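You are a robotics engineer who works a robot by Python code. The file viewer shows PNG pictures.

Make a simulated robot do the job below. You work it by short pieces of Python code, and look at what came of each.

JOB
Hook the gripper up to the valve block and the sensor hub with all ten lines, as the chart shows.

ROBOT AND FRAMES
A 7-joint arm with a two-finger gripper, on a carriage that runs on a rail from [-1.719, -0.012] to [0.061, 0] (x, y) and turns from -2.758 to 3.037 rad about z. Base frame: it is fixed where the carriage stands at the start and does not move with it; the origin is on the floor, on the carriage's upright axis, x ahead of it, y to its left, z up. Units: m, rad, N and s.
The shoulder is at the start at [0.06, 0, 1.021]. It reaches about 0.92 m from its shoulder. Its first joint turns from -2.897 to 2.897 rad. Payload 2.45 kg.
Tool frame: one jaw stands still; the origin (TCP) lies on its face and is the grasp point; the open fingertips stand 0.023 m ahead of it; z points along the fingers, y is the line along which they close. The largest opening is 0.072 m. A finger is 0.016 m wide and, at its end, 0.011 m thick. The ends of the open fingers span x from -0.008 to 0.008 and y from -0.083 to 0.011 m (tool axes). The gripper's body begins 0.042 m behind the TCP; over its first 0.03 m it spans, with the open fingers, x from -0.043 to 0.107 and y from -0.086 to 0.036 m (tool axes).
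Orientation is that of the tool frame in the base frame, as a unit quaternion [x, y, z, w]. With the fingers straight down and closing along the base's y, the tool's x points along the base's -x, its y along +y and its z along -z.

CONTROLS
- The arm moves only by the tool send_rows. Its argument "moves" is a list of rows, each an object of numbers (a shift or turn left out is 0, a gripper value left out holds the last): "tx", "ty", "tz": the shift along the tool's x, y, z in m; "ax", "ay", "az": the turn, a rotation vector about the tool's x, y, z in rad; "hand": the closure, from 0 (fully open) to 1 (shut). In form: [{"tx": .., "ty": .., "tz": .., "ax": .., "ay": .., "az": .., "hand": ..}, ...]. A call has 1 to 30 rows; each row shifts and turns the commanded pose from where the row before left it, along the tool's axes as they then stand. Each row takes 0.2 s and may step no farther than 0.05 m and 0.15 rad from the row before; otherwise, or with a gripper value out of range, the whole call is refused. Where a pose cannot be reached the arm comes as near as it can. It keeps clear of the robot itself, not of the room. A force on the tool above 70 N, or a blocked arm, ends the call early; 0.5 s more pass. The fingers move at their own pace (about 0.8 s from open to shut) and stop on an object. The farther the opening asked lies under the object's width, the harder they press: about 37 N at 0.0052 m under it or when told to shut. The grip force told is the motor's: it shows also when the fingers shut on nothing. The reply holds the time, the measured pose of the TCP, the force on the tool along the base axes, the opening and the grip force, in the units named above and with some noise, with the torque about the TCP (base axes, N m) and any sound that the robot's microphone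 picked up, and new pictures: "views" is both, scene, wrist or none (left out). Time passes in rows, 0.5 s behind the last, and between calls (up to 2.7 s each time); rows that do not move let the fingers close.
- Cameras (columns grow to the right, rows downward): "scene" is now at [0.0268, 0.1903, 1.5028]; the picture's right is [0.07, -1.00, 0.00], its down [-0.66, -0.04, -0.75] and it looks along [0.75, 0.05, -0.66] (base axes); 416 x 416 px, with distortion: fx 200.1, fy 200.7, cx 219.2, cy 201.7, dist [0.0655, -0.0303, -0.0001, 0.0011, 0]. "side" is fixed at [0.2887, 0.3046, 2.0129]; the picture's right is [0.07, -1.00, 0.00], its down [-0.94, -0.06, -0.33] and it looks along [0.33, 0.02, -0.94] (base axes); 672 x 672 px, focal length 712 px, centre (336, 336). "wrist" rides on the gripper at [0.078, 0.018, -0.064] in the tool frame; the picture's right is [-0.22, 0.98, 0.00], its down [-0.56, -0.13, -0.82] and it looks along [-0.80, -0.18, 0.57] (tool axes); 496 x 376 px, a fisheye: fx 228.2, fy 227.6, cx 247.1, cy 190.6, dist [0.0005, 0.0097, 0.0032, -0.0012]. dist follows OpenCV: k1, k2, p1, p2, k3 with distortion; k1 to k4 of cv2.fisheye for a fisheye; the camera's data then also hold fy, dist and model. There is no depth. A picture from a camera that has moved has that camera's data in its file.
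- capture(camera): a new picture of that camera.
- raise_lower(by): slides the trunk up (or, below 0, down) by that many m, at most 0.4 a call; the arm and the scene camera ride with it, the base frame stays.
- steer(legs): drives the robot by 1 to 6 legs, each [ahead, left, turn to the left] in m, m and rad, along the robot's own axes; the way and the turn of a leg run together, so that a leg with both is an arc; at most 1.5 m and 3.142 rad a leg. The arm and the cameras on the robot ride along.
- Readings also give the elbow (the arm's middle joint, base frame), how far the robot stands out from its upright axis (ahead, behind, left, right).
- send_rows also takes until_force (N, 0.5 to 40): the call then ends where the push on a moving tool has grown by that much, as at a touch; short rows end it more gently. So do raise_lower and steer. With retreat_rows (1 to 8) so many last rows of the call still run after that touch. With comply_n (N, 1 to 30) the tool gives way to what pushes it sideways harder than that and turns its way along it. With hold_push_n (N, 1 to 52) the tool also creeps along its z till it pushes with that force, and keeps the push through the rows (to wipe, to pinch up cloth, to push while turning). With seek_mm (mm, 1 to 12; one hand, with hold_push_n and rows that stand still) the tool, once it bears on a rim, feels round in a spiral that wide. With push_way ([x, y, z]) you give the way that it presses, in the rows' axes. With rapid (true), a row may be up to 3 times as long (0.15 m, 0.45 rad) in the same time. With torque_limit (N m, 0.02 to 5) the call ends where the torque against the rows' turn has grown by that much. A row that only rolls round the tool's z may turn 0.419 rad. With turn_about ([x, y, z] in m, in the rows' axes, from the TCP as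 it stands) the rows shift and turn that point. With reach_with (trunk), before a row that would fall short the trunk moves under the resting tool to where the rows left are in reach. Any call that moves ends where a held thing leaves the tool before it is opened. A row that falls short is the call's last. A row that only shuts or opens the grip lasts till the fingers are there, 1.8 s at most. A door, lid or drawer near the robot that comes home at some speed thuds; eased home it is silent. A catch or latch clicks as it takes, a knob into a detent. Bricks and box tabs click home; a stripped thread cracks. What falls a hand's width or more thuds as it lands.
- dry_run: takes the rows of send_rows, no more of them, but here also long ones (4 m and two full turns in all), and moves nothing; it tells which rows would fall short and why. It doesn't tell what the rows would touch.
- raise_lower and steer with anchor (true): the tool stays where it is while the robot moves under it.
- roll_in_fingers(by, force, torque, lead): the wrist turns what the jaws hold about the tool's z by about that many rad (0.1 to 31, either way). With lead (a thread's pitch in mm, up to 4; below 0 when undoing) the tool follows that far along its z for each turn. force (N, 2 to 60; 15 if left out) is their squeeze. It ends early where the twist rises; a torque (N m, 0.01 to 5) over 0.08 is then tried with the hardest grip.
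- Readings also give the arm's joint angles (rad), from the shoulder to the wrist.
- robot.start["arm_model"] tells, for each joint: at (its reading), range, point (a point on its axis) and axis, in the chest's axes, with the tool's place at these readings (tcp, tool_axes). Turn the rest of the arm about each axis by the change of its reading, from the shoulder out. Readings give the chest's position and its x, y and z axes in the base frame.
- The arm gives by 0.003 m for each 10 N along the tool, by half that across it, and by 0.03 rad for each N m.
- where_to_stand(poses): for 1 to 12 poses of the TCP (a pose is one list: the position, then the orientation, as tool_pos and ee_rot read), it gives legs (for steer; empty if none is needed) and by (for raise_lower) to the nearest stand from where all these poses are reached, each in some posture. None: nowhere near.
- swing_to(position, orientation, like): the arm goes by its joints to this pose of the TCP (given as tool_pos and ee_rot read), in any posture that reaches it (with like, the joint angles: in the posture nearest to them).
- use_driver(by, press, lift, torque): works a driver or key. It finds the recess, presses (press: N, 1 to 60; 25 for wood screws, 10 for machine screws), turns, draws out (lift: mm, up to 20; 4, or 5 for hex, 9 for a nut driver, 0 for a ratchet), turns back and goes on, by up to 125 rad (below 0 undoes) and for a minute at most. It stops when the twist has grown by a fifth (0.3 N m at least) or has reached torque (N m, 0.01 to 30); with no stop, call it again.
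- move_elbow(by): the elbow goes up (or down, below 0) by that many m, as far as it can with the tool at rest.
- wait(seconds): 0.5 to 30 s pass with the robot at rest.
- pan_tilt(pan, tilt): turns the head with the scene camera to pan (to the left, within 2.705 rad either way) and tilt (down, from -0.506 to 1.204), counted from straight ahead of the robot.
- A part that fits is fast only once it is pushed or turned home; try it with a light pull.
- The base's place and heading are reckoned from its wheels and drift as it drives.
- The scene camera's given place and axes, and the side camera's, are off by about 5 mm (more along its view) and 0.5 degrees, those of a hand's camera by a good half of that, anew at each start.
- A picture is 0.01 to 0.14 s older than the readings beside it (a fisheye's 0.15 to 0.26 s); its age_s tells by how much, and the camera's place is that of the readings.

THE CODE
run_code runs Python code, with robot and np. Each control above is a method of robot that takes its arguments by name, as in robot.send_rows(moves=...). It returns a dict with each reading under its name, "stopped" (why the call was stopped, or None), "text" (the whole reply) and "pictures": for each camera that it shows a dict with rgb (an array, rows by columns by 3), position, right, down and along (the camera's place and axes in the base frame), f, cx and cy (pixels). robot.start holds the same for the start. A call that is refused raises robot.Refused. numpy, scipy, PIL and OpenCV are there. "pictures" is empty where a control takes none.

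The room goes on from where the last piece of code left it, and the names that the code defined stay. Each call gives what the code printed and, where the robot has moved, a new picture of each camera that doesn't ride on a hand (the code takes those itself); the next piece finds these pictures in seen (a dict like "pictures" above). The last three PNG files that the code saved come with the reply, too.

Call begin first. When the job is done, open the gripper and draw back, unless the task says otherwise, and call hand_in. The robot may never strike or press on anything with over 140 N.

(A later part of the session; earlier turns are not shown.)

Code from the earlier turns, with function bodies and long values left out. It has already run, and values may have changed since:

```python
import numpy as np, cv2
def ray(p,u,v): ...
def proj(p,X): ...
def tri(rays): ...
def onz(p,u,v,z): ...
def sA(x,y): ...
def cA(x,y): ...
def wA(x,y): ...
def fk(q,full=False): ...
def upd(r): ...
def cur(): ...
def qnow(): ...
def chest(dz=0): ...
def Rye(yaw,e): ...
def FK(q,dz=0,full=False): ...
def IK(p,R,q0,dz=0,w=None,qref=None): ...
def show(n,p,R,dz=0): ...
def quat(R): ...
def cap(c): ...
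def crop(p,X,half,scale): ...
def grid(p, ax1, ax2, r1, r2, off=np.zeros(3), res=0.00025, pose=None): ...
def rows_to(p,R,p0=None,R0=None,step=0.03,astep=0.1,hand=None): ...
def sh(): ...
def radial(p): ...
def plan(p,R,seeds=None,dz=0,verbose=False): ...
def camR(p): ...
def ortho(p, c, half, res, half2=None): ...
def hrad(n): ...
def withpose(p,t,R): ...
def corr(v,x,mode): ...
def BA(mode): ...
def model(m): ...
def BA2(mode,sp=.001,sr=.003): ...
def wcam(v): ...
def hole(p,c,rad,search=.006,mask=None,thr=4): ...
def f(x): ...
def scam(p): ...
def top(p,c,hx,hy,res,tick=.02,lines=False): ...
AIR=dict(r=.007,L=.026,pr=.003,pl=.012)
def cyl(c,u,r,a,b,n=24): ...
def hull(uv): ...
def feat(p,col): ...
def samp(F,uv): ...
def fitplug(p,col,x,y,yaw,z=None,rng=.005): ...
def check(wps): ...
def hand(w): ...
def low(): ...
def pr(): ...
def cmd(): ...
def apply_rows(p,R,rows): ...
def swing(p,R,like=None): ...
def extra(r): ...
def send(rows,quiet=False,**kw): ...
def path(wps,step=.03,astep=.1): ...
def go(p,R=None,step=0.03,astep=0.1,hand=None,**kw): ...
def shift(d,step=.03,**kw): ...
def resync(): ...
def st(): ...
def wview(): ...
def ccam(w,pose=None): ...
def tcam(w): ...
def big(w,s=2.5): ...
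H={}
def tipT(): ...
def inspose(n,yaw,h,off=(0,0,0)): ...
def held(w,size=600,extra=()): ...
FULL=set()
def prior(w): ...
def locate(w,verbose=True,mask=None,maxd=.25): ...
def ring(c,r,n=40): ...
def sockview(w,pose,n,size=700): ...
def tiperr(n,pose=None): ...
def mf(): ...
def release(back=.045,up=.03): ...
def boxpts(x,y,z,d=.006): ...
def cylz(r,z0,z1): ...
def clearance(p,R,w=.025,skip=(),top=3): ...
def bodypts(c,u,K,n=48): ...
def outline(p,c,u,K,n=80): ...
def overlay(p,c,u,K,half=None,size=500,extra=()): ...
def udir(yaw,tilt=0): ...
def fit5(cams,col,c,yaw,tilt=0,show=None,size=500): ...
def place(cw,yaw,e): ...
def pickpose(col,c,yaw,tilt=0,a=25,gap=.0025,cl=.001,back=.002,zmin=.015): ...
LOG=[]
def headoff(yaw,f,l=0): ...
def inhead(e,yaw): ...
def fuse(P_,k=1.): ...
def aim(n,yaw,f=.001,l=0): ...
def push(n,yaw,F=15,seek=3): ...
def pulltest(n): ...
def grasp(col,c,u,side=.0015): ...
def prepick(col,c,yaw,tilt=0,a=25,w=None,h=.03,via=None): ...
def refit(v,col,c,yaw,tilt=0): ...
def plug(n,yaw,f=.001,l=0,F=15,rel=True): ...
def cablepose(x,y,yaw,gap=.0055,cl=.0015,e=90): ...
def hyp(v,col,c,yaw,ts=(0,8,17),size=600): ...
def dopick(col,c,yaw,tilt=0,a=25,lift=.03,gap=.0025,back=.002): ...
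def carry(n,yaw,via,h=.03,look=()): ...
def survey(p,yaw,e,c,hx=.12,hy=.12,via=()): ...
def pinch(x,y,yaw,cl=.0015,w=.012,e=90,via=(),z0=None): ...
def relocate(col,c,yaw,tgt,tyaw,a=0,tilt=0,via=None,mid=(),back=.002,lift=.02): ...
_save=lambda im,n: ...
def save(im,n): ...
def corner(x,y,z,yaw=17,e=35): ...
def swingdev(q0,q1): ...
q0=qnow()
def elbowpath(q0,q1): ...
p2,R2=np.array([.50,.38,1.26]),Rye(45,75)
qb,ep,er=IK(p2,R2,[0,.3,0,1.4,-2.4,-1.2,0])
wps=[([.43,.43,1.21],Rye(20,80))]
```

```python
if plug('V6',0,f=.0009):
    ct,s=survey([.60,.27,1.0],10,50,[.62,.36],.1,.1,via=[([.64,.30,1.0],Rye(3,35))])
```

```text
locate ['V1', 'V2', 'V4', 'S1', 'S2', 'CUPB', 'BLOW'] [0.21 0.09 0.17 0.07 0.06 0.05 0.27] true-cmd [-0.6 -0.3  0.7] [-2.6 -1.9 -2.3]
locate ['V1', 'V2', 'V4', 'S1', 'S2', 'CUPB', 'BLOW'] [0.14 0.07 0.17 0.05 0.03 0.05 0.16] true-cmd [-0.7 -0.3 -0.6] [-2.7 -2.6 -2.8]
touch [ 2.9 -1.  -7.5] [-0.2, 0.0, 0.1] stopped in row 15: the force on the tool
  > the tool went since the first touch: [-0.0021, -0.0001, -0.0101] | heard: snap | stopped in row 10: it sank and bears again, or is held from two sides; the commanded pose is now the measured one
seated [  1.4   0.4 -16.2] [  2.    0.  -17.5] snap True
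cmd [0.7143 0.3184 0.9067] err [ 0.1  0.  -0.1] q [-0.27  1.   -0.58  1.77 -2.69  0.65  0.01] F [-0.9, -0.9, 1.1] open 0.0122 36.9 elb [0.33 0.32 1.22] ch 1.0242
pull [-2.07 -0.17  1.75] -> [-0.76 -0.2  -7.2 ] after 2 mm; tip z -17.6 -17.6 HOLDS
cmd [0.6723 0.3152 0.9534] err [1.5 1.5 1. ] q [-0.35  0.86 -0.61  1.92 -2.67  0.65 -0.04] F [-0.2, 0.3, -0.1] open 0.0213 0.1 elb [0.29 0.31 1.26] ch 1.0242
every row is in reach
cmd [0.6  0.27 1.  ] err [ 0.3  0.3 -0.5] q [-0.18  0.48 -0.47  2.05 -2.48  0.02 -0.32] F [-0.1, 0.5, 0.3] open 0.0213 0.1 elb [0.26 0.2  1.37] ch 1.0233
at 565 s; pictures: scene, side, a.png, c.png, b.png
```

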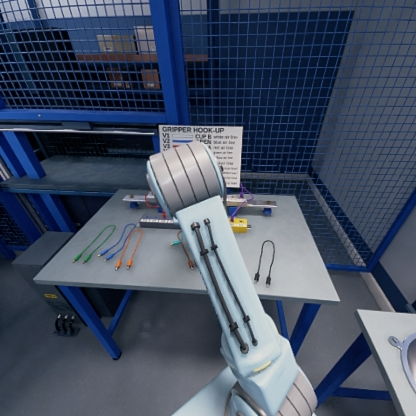

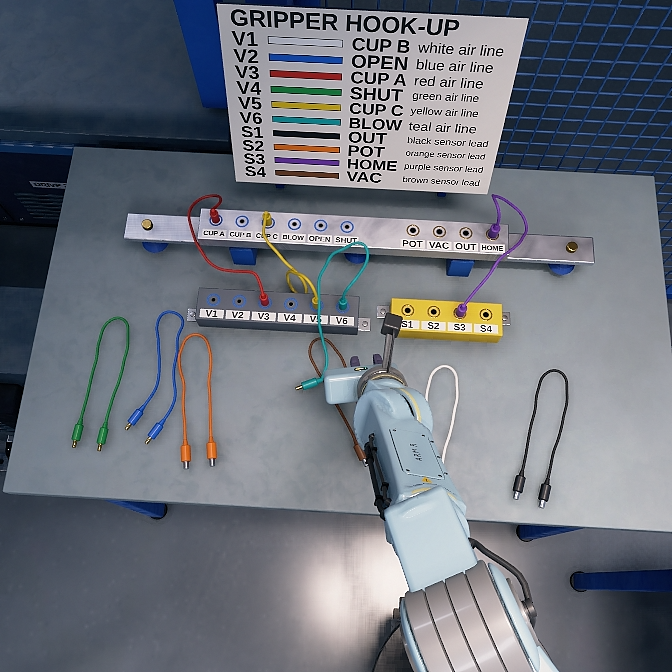

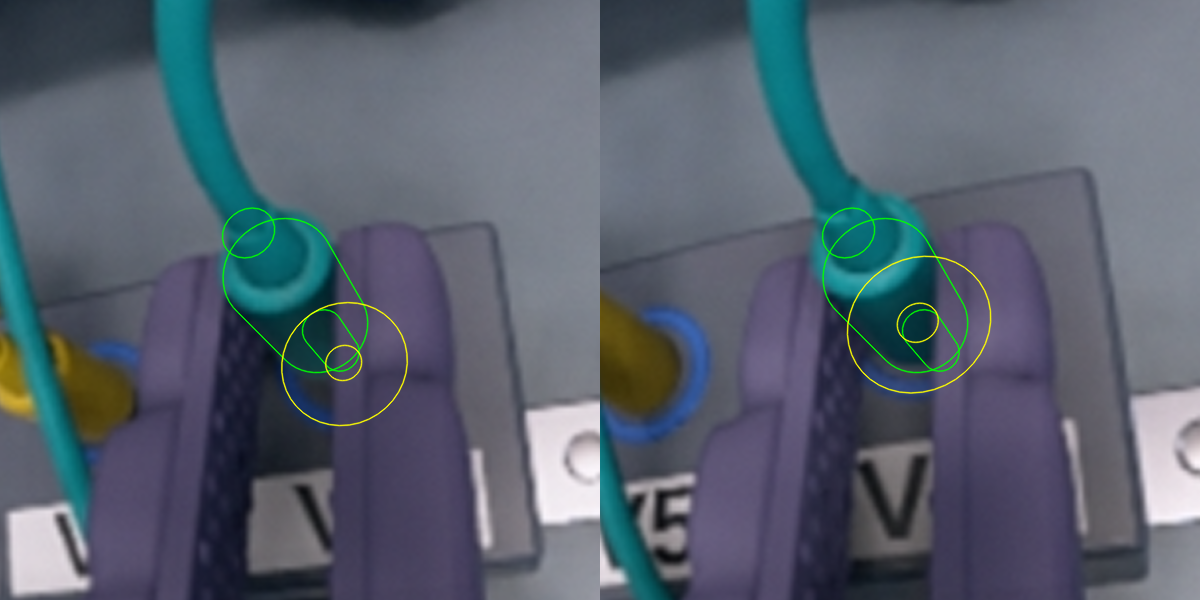

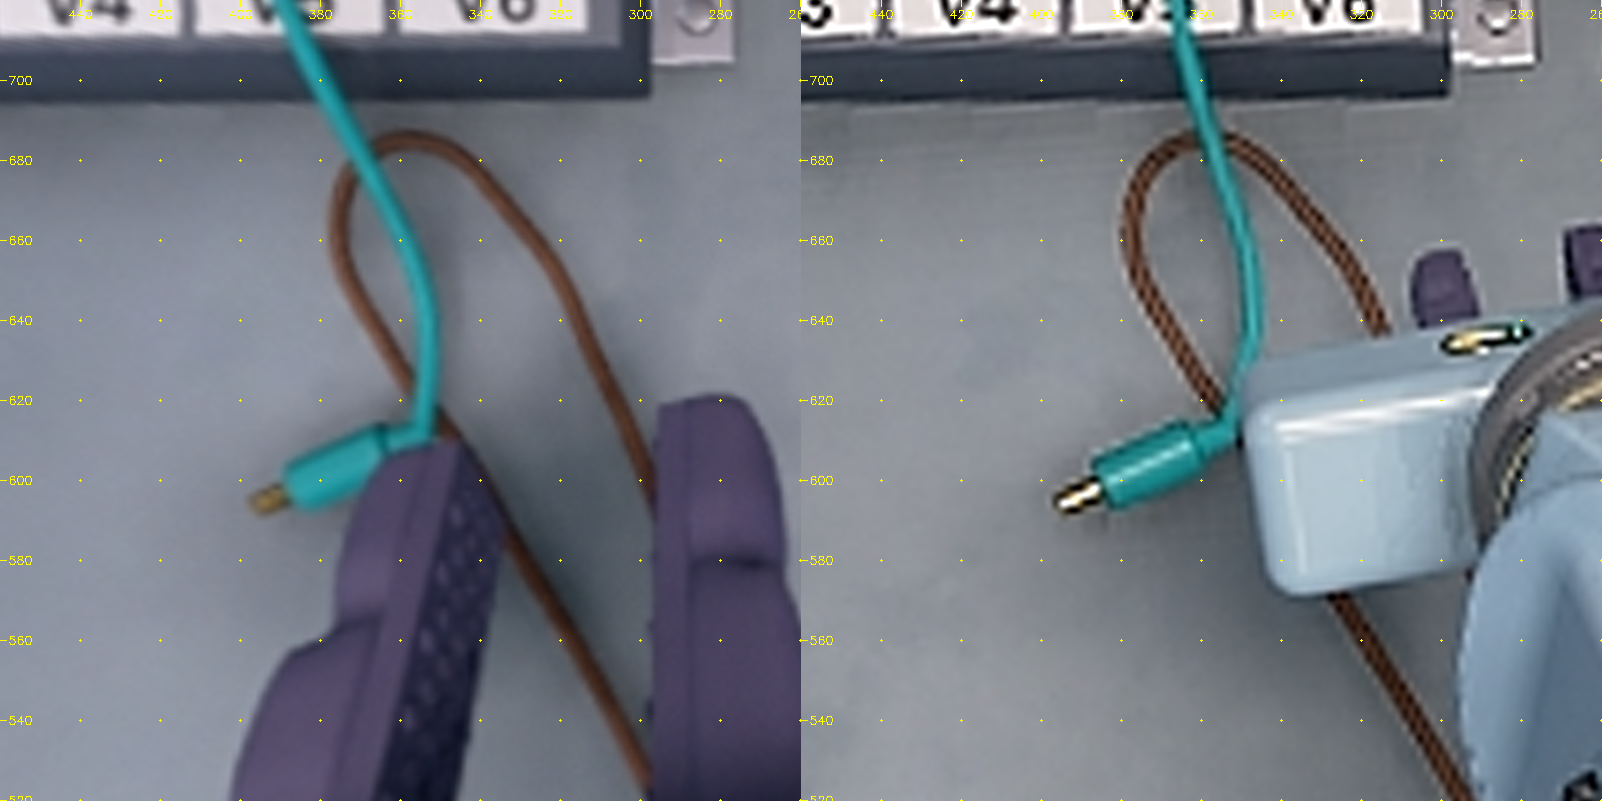

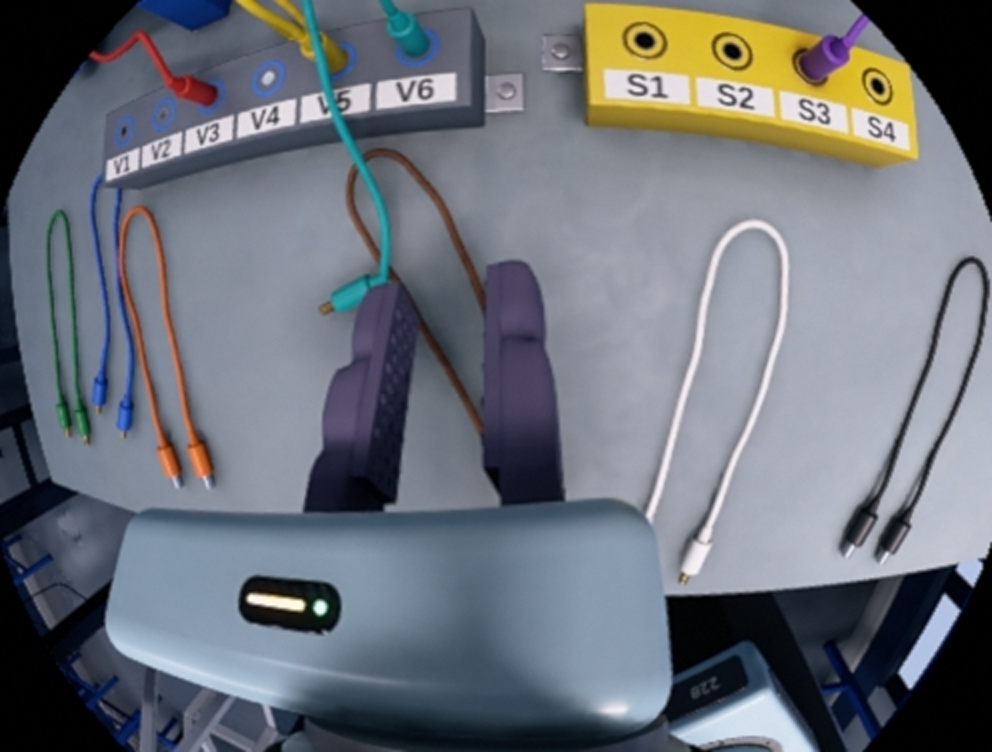

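```python
col='teal'; c,yaw,_=fitplug(s,col,.604,.374,-68); print(c,yaw)
v=prepick(col,c,yaw,w=.020,via=[([.58,.33,1.0],Rye(-25,85))]); c2,yw=refit(v,col,c,yaw)
save(np.vstack([hyp(v,col,c,yaw)]),'a.png'); save(big(v,2),'b.png')
```

```text
[0.604  0.3724 0.857 ] -65.39922432218492
clear [(16.8, 'housing', 'valve'), (34.0, 'housing', 'V6'), (37.3, 'cam', 'table')]
every row is in reach
cmd [0.5997 0.3589 0.9052] err [-0.4 -0.8  0.5] q [-0.13  0.93 -0.63  1.51 -1.69 -1.37  1.28] F [0.5, 0.2, 0.0] open 0.02 0.1 elb [0.36 0.27 1.24] ch 1.0234
refit [0.5 1.2 0. ] -66.7 0.304
at 570 s; pictures: scene, side, a.png, b.png
```

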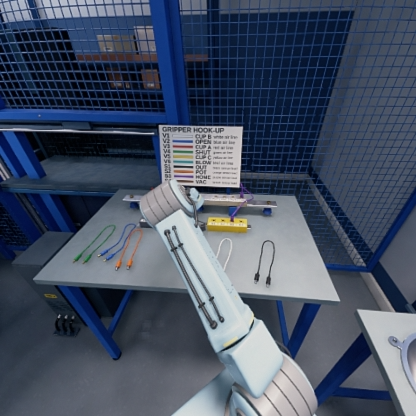

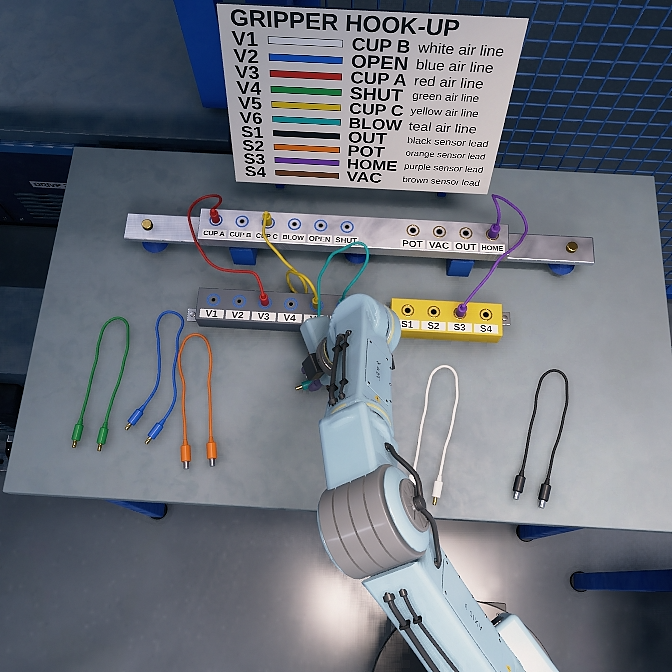

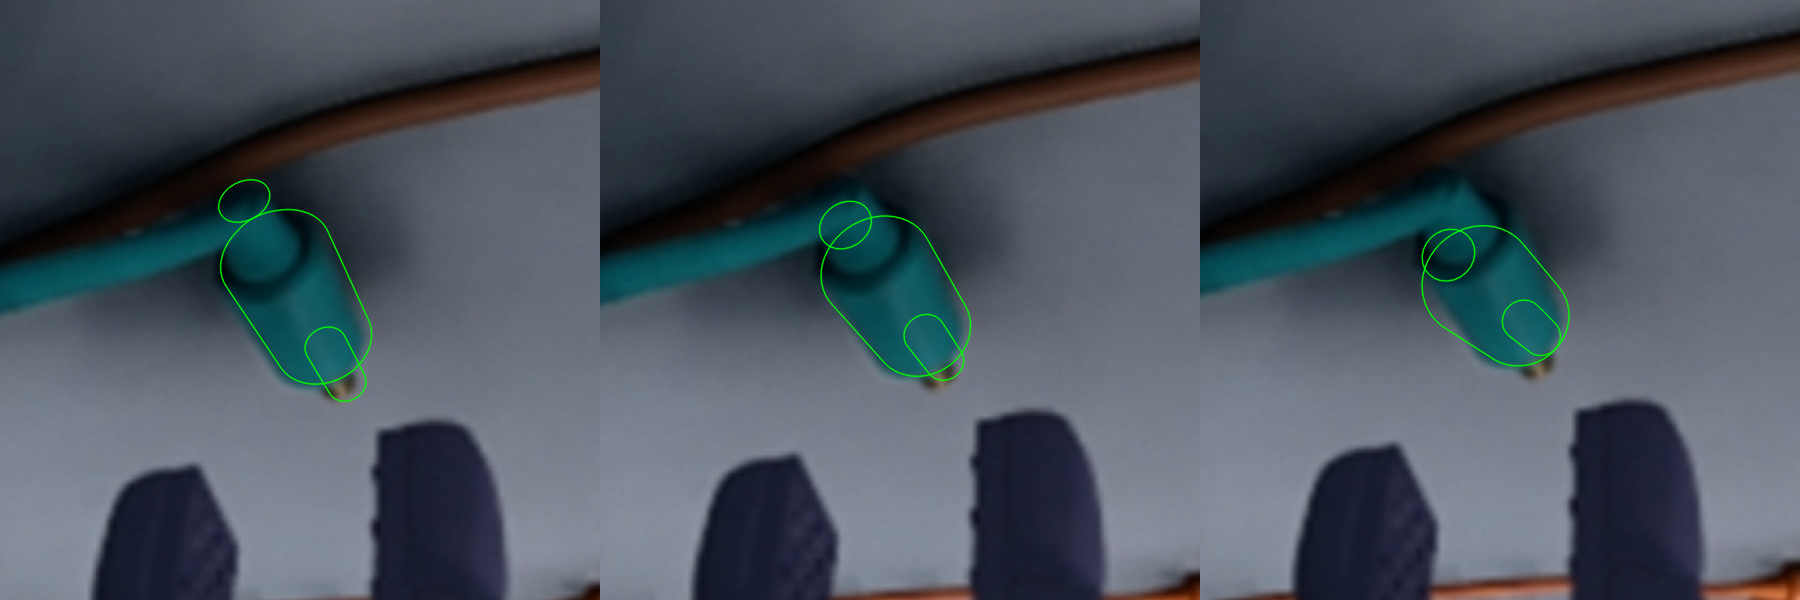

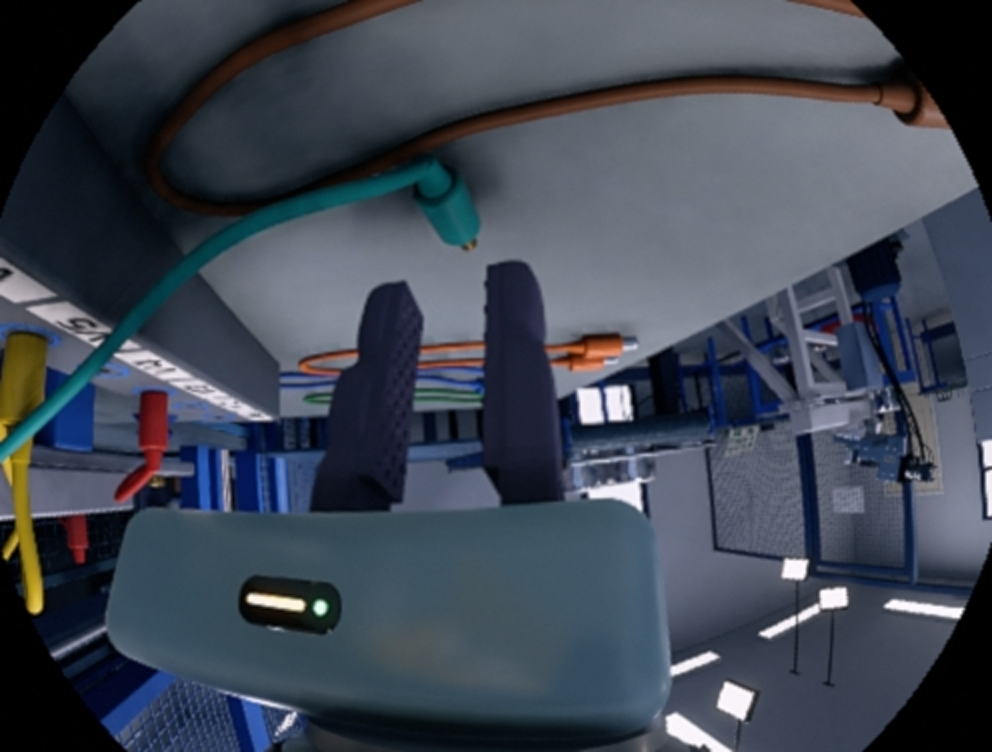

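```python
import functools
_pp=pickpose
def pickpose(col,c,yaw,tilt=0,a=25,gap=.0025,cl=.0006,back=.002,zmin=.015): return _pp(col,c,yaw,tilt,a,gap,cl,back,zmin)
if dopick(col,(c+c2)/2,-66,a=22):
    carry('BLOW',10,[([.60,.36,1.0],Rye(-35,90)),([.68,.37,1.12],Rye(0,50)),([.77,.39,1.13],Rye(10,28)),inspose('BLOW',10,.08)],h=.035,look=(2,))
```

```text
cmd [0.5994 0.3607 0.8749] err [ 1. -0.  1.] q [-0.16  0.98 -0.65  1.52 -1.7  -1.29  1.25] F [-0.4, 1.2, 0.8] open 0.02 0.0 elb [0.36 0.29 1.22] ch 1.0234
open 0.0124 36.7 [-0.5, 0.5, 2.4]
held [-0.0019 -0.007   0.0201] 22.0
clear [(6.2, 'fix', 'bar'), (6.2, 'mov', 'bar'), (16.4, 'mov', 'CUPC')]
every row is in reach
cmd [0.836  0.4045 1.0192] err [ 0.3 -1.3 -0.2] q [-0.14  1.08 -0.66  1.11 -2.35  0.05 -0.18] F [-0.2, -0.1, -0.1] open 0.0124 36.8 elb [0.37 0.3  1.19] ch 1.0234
locate ['S1', 'CUPB', 'OPEN', 'SHUT', 'POT'] [0.08 0.11 0.04 0.13 0.03] true-cmd [ 0.2 -0.9 -1. ] [-4.5 -2.5  0.8]
[ 0.1 -1.  34. ]
at 587 s; pictures: scene, side, a.png, b.png
```

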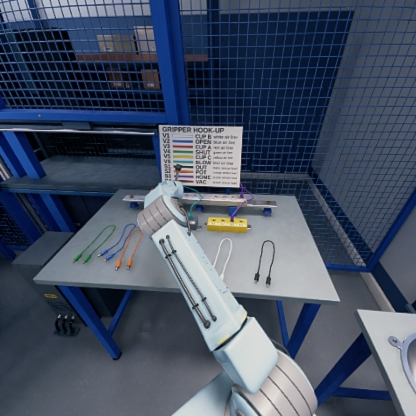

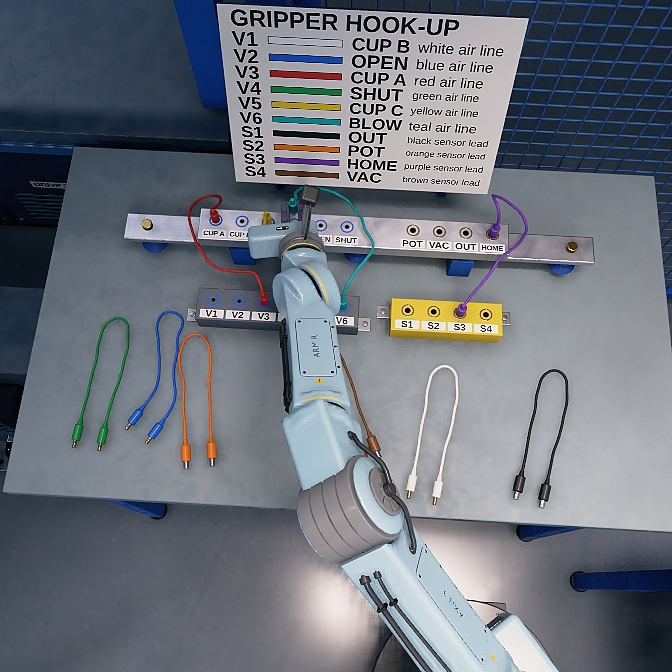

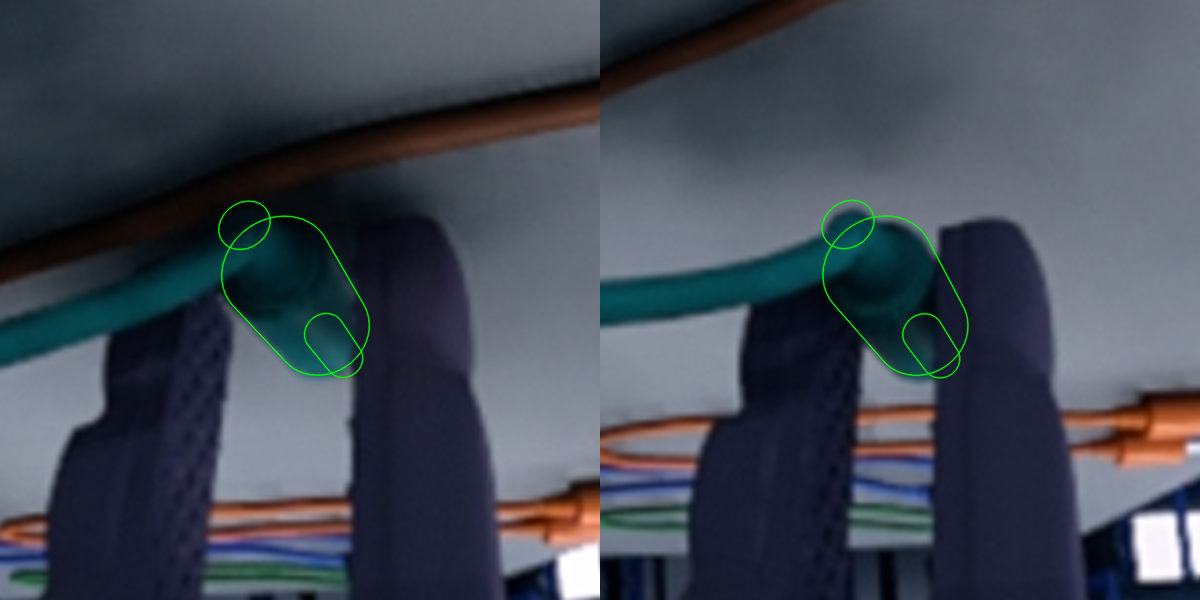

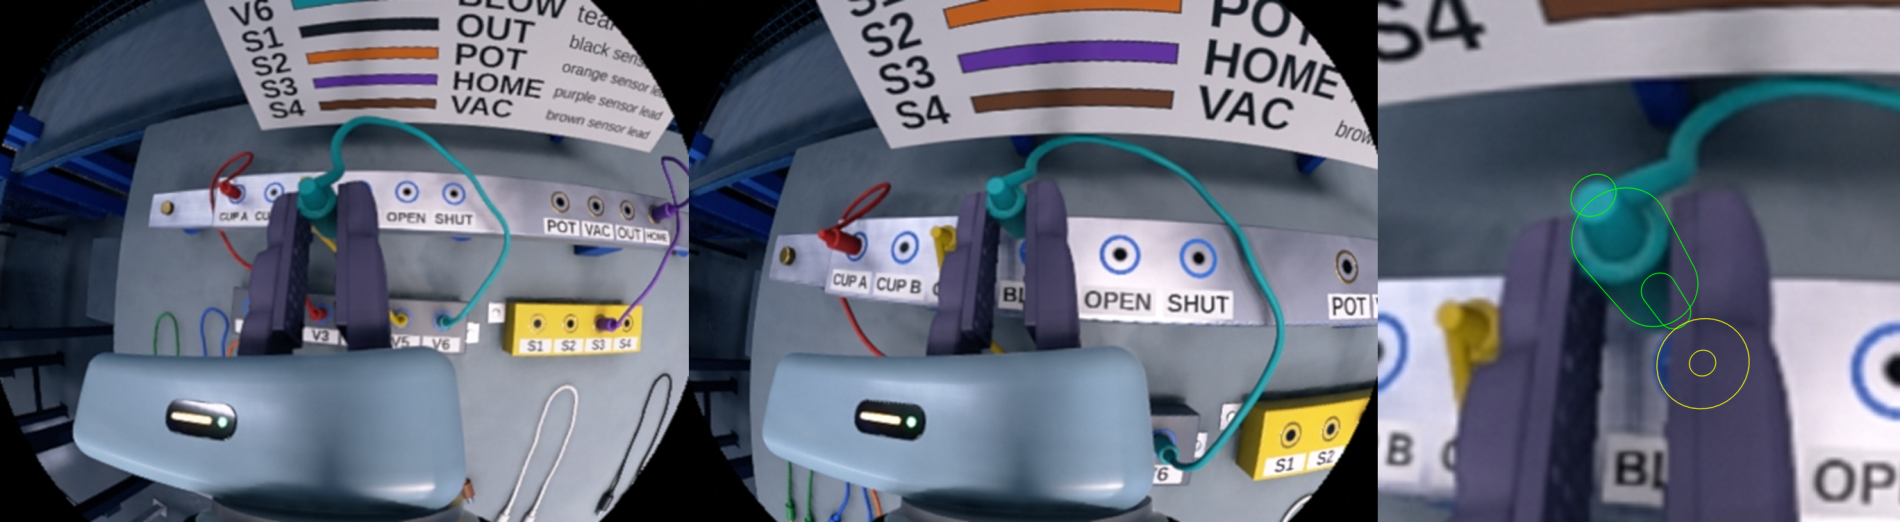

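```python
if plug('BLOW',10,f=.0015):
    go([.70,.36,1.12],Rye(12,40)); w=wview(); save(big(w,2.5),'b.png'); st()
```

```text
locate ['CUPB', 'OPEN', 'SHUT'] [0.   0.05 0.06] true-cmd [-0.6  0.4  2.5] [ 2.2 -3.3  0.4]
locate ['CUPB', 'OPEN', 'SHUT'] [0.02 0.04 0.03] true-cmd [-0.2  0.5 -0.8] [ 2.2 -2.   0.3]
touch [ 2.5  0.2 -6.6] [-1.9, -1.0, 0.3] stopped in row 14: the force on the tool
  > the tool went since the first touch: [0.002, -0.0002, -0.002] | stopped in row 10: it sank and bears again, or is held from two sides; the commanded pose is now the measured one
seated [ 2.8  0.2 -7.6] [ 4.2 -0.3 -8.5] snap False
cmd [0.8403 0.404  0.9756] err [0.1 0.  0. ] q [-0.07  1.1  -0.5   1.12 -2.41  0.17 -0.26] F [-1.9, -3.0, 2.3] open 0.0124 37.3 elb [0.39 0.28 1.18] ch 1.0234
at 605 s; pictures: scene, side, a.png
```

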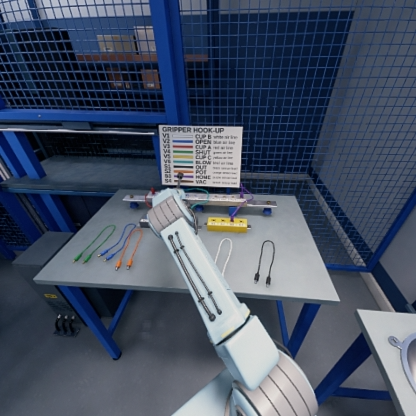

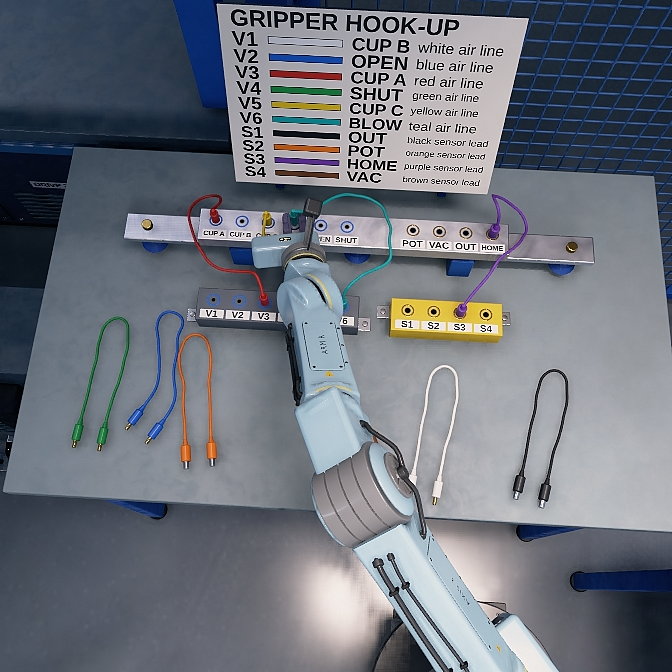

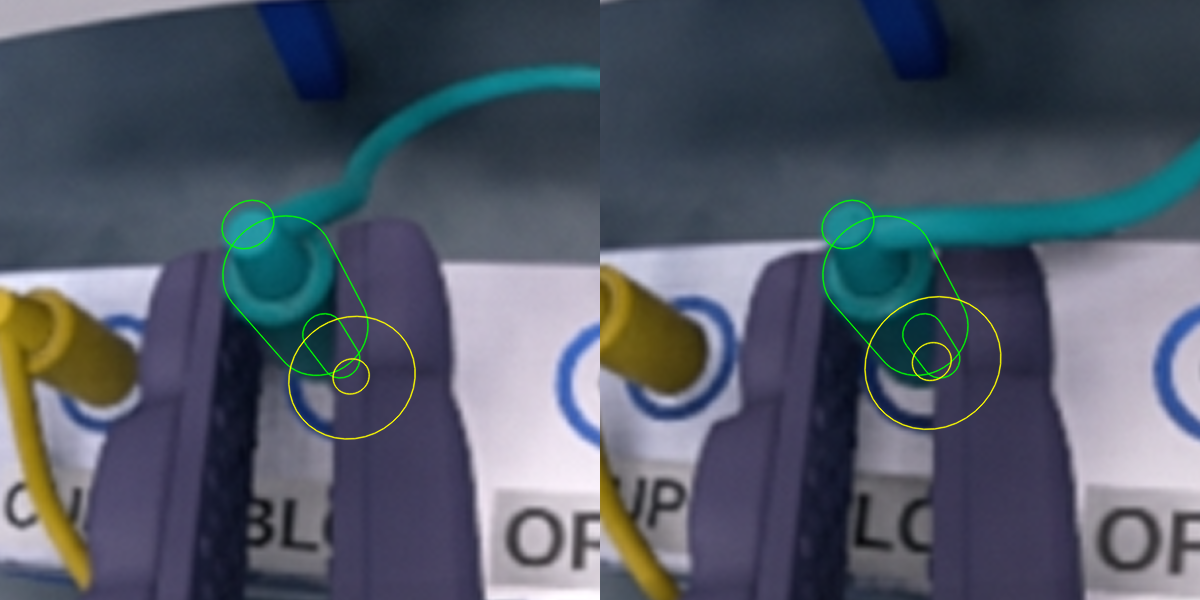

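```python
shift(headoff(10,-.0015,0),step=.001); print(mf())
r=shift([0,0,-.011],step=.0007,until_force=22); print(r['wrist_force'],r['moment'])
w=wview(); P_=locate(w,maxd=.35); print(inhead(tiperr('BLOW',P_),10)); st(); save(sockview(w,P_,'BLOW'),'a.png')
```

```text
[ 3.52 -1.05  2.84]
  > heard: snap
[0.0, -1.4, 11.8] [-0.01, -0.07, -0.05]
locate ['CUPB', 'OPEN', 'SHUT'] [0.01 0.03 0.03] true-cmd [-0.4  0.5  7.6] [ 4.4 -9.2 -2. ]
[  2.6   0.3 -11.7]
cmd [0.8388 0.4037 0.9646] err [-0.5  0.4  7.2] q [-0.06  1.1  -0.48  1.12 -2.44  0.2  -0.26] F [0.0, -1.6, 12.0] open 0.0124 37.1 elb [0.39 0.28 1.18] ch 1.0247
at 611 s; pictures: scene, side, a.png
```

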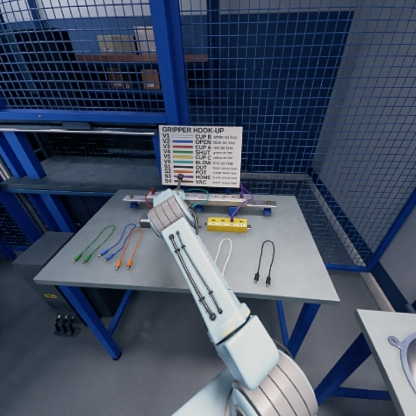

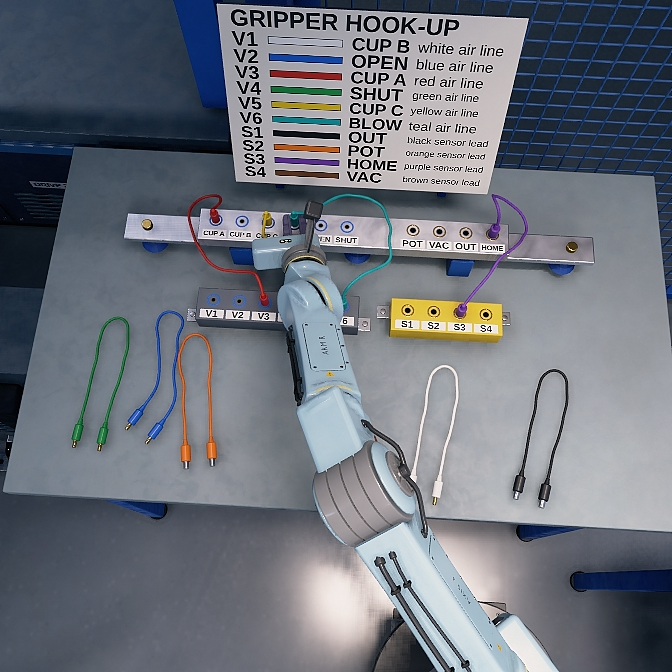

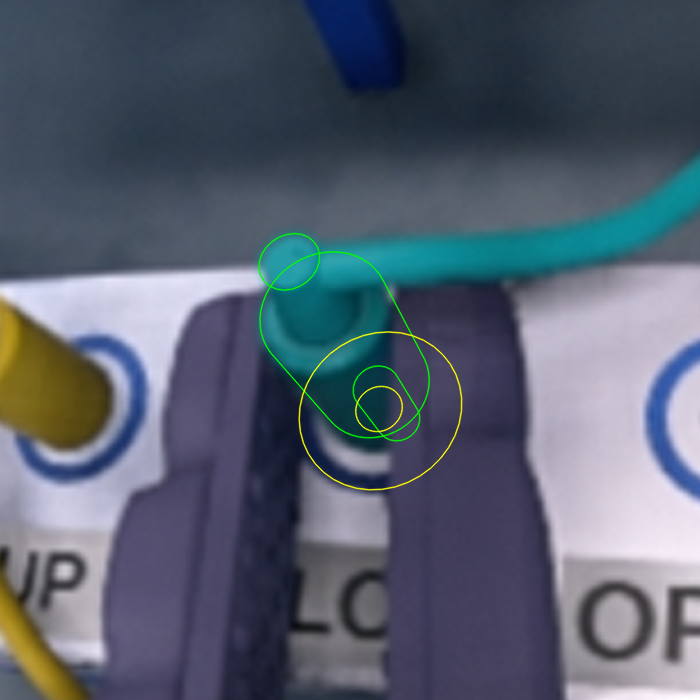

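```python
def unload():
    for i in range(4):
        F=mf()
        if F[2]<3: break
        shift([0,0,min(.006,(F[2]-1.5)/2500)],step=.002)
unload()
if pulltest('BLOW'):
    FULL.add('BLOW'); LOG.append(('BLOW','teal',True,True)); release(); go([.70,.36,1.12],Rye(12,40)); w=wview(); save(big(w,2.5),'b.png'); st()
def plug(n,yaw,f=.001,l=0,F=15,rel=True):
    w,P_=aim(n,yaw,f,l); snap,e,w2,P2=push(n,yaw,F)
    if not snap and e[2]<-4.5:
        r=shift([0,0,-.011],step=.0007,until_force=20); snap='snap' in extra(r); unload()
        w2=wview(); P2=locate(w2,maxd=.35,verbose=False); e=inhead(tiperr(n,P2),yaw); print('second push',snap,e)
    save(np.hstack([sockview(w,P_,n,600),sockview(w2,P2,n,600)]),'a.png')
    ok=snap and pulltest(n); LOG.append((n,H['col'],snap,ok,e))
    if ok:
        FULL.add(n)
        if rel: release(); st()
    return ok
```

```text
pull [ 0.48 -1.46  2.97] -> [-0.84  0.1  -6.08] after 3 mm; tip z -12.1 -12.0 HOLDS
cmd [0.7  0.36 1.12] err [ 0.2  1.5 -1.5] q [-0.39  0.67 -0.83  1.52 -2.4  -0.37 -0.07] F [0.2, 0.2, -0.4] open 0.0212 0.0 elb [0.26 0.26 1.33] ch 1.0236
at 627 s; pictures: scene, side, b.png
```

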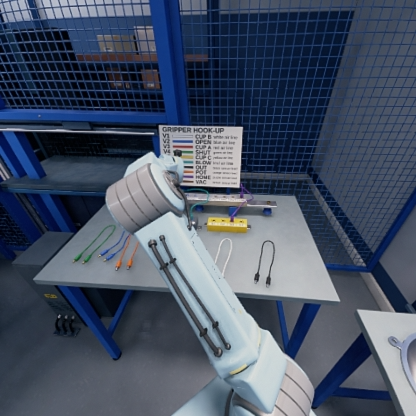

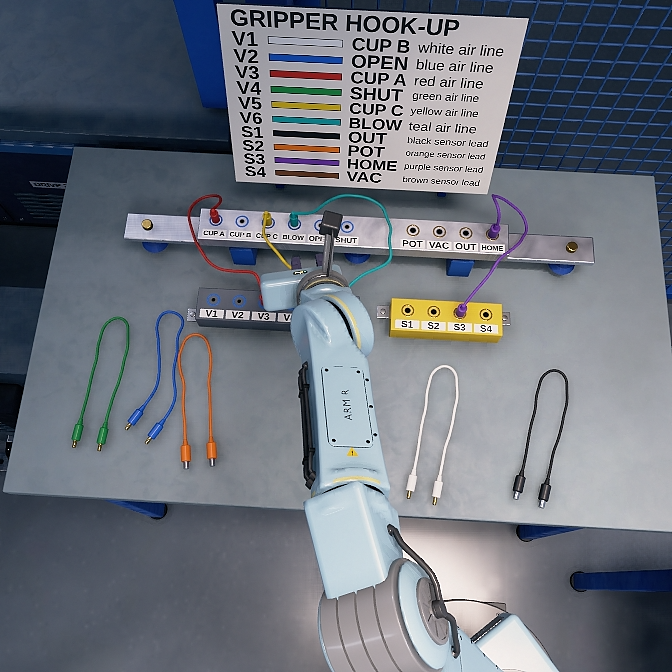

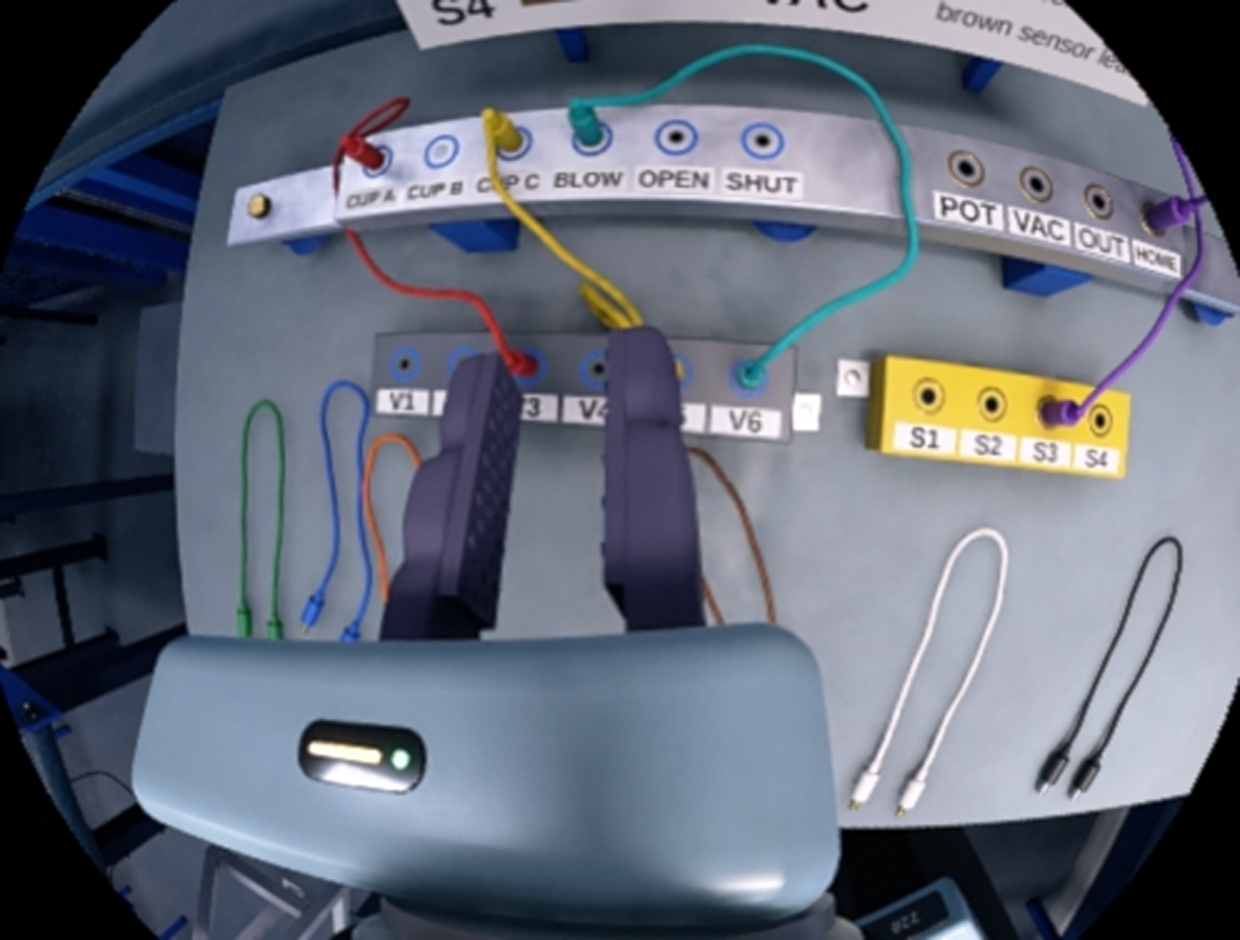

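```python
s=scam(seen['side']); col='white'
print([onz(s,u_,v_,.857) for u_,v_ in ((412,482),(438,488))])
g=onz(s,412,482,.857); c,yaw,_=fitplug(s,col,g[0],g[1],-6); print(c,yaw)
v=prepick(col,c,yaw,a=23,via=[([.55,.25,1.06],Rye(5,75))]); c2,yw=refit(v,col,c,yaw)
save(np.hstack([overlay(s,c,udir(yaw),AIR,size=600),overlay(ccam(v),c,udir(yaw),AIR,size=600)]),'b.png')
```

```text
[array([0.4511, 0.1959, 0.857 ]), array([0.4443, 0.1541, 0.857 ])]
[0.4505 0.197  0.857 ] -10.239350797156554
clear [(41.1, 'cam', 'table'), (56.0, 'housing', 'table'), (76.9, 'motor', 'table')]
every row is in reach
cmd [0.4583 0.1859 0.9049] err [-0.6 -0.9  0.2] q [-0.16  0.72 -0.73  2.06 -2.11 -1.25  0.18] F [0.9, 0.1, -0.1] open 0.0212 0.0 elb [0.32 0.23 1.31] ch 1.0236
refit [-2.2  1.3  0. ] -10.0 0.127
at 632 s; pictures: scene, side, b.png
```

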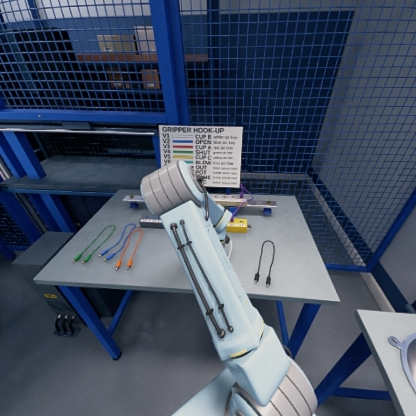

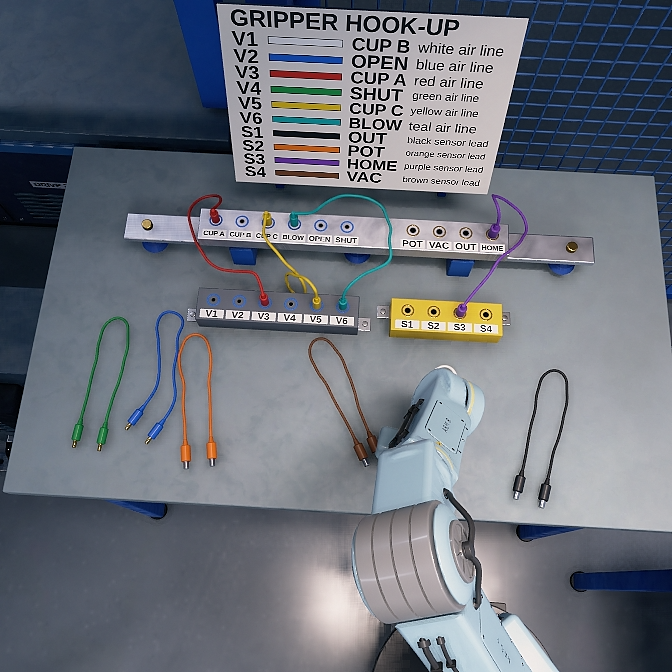

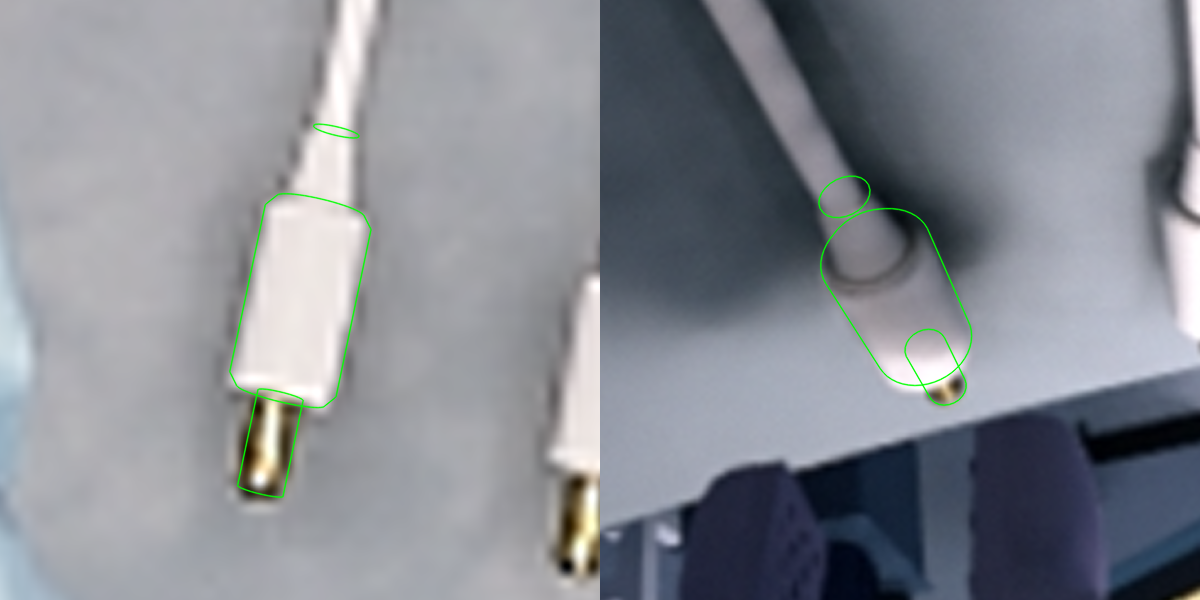

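```python
if dopick(col,c+[-.0005,.0005,0],-10,a=23):
    wps=[([.50,.17,1.08],Rye(0,100)),([.52,.17,1.30],Rye(15,88)),([.48,.41,1.30],Rye(25,85))]
    if check(wps):
        send(path(wps[:2],.02,.08)); st(); s1=cap('scene'); send(path(wps[2:],.012,.08)); robot.wait(seconds=2); st()
        sc=cap('scene'); s=scam(cap('side')); w=wview()
        save(np.hstack([cv2.resize(sc['rgb'][100:320,60:280],None,fx=3.418,fy=3.418,interpolation=cv2.INTER_CUBIC)[:752,:752],big(w,2)]),'b.png')
```

```text
cmd [0.4578 0.1865 0.8749] err [-0.7  0.  -1. ] q [-0.13  0.78 -0.69  2.06 -2.07 -1.19  0.11] F [0.4, -0.4, -0.5] open 0.0212 0.1 elb [0.33 0.25 1.29] ch 1.0236
open 0.0123 37.1 [-0.2, 0.4, 0.5]
held [-0.0018 -0.007   0.0202] 23.0
every row is in reach
cmd [0.52 0.17 1.3 ] err [-2.5 -0.8 -1.2] q [-0.3   0.25 -0.9   1.31 -2.28 -2.01  0.52] F [0.3, -0.2, -0.2] open 0.0123 36.5 elb [0.2  0.12 1.41] ch 1.0236
cmd [0.48 0.41 1.3 ] err [ 0.1 -0.1 -2.1] q [-0.47  0.49 -0.72  0.94 -2.09 -2.13  0.87] F [0.4, -0.9, -1.0] open 0.0123 37.0 elb [0.22 0.23 1.37] ch 1.0236
at 652 s; pictures: scene, side, a.png, b.png
```

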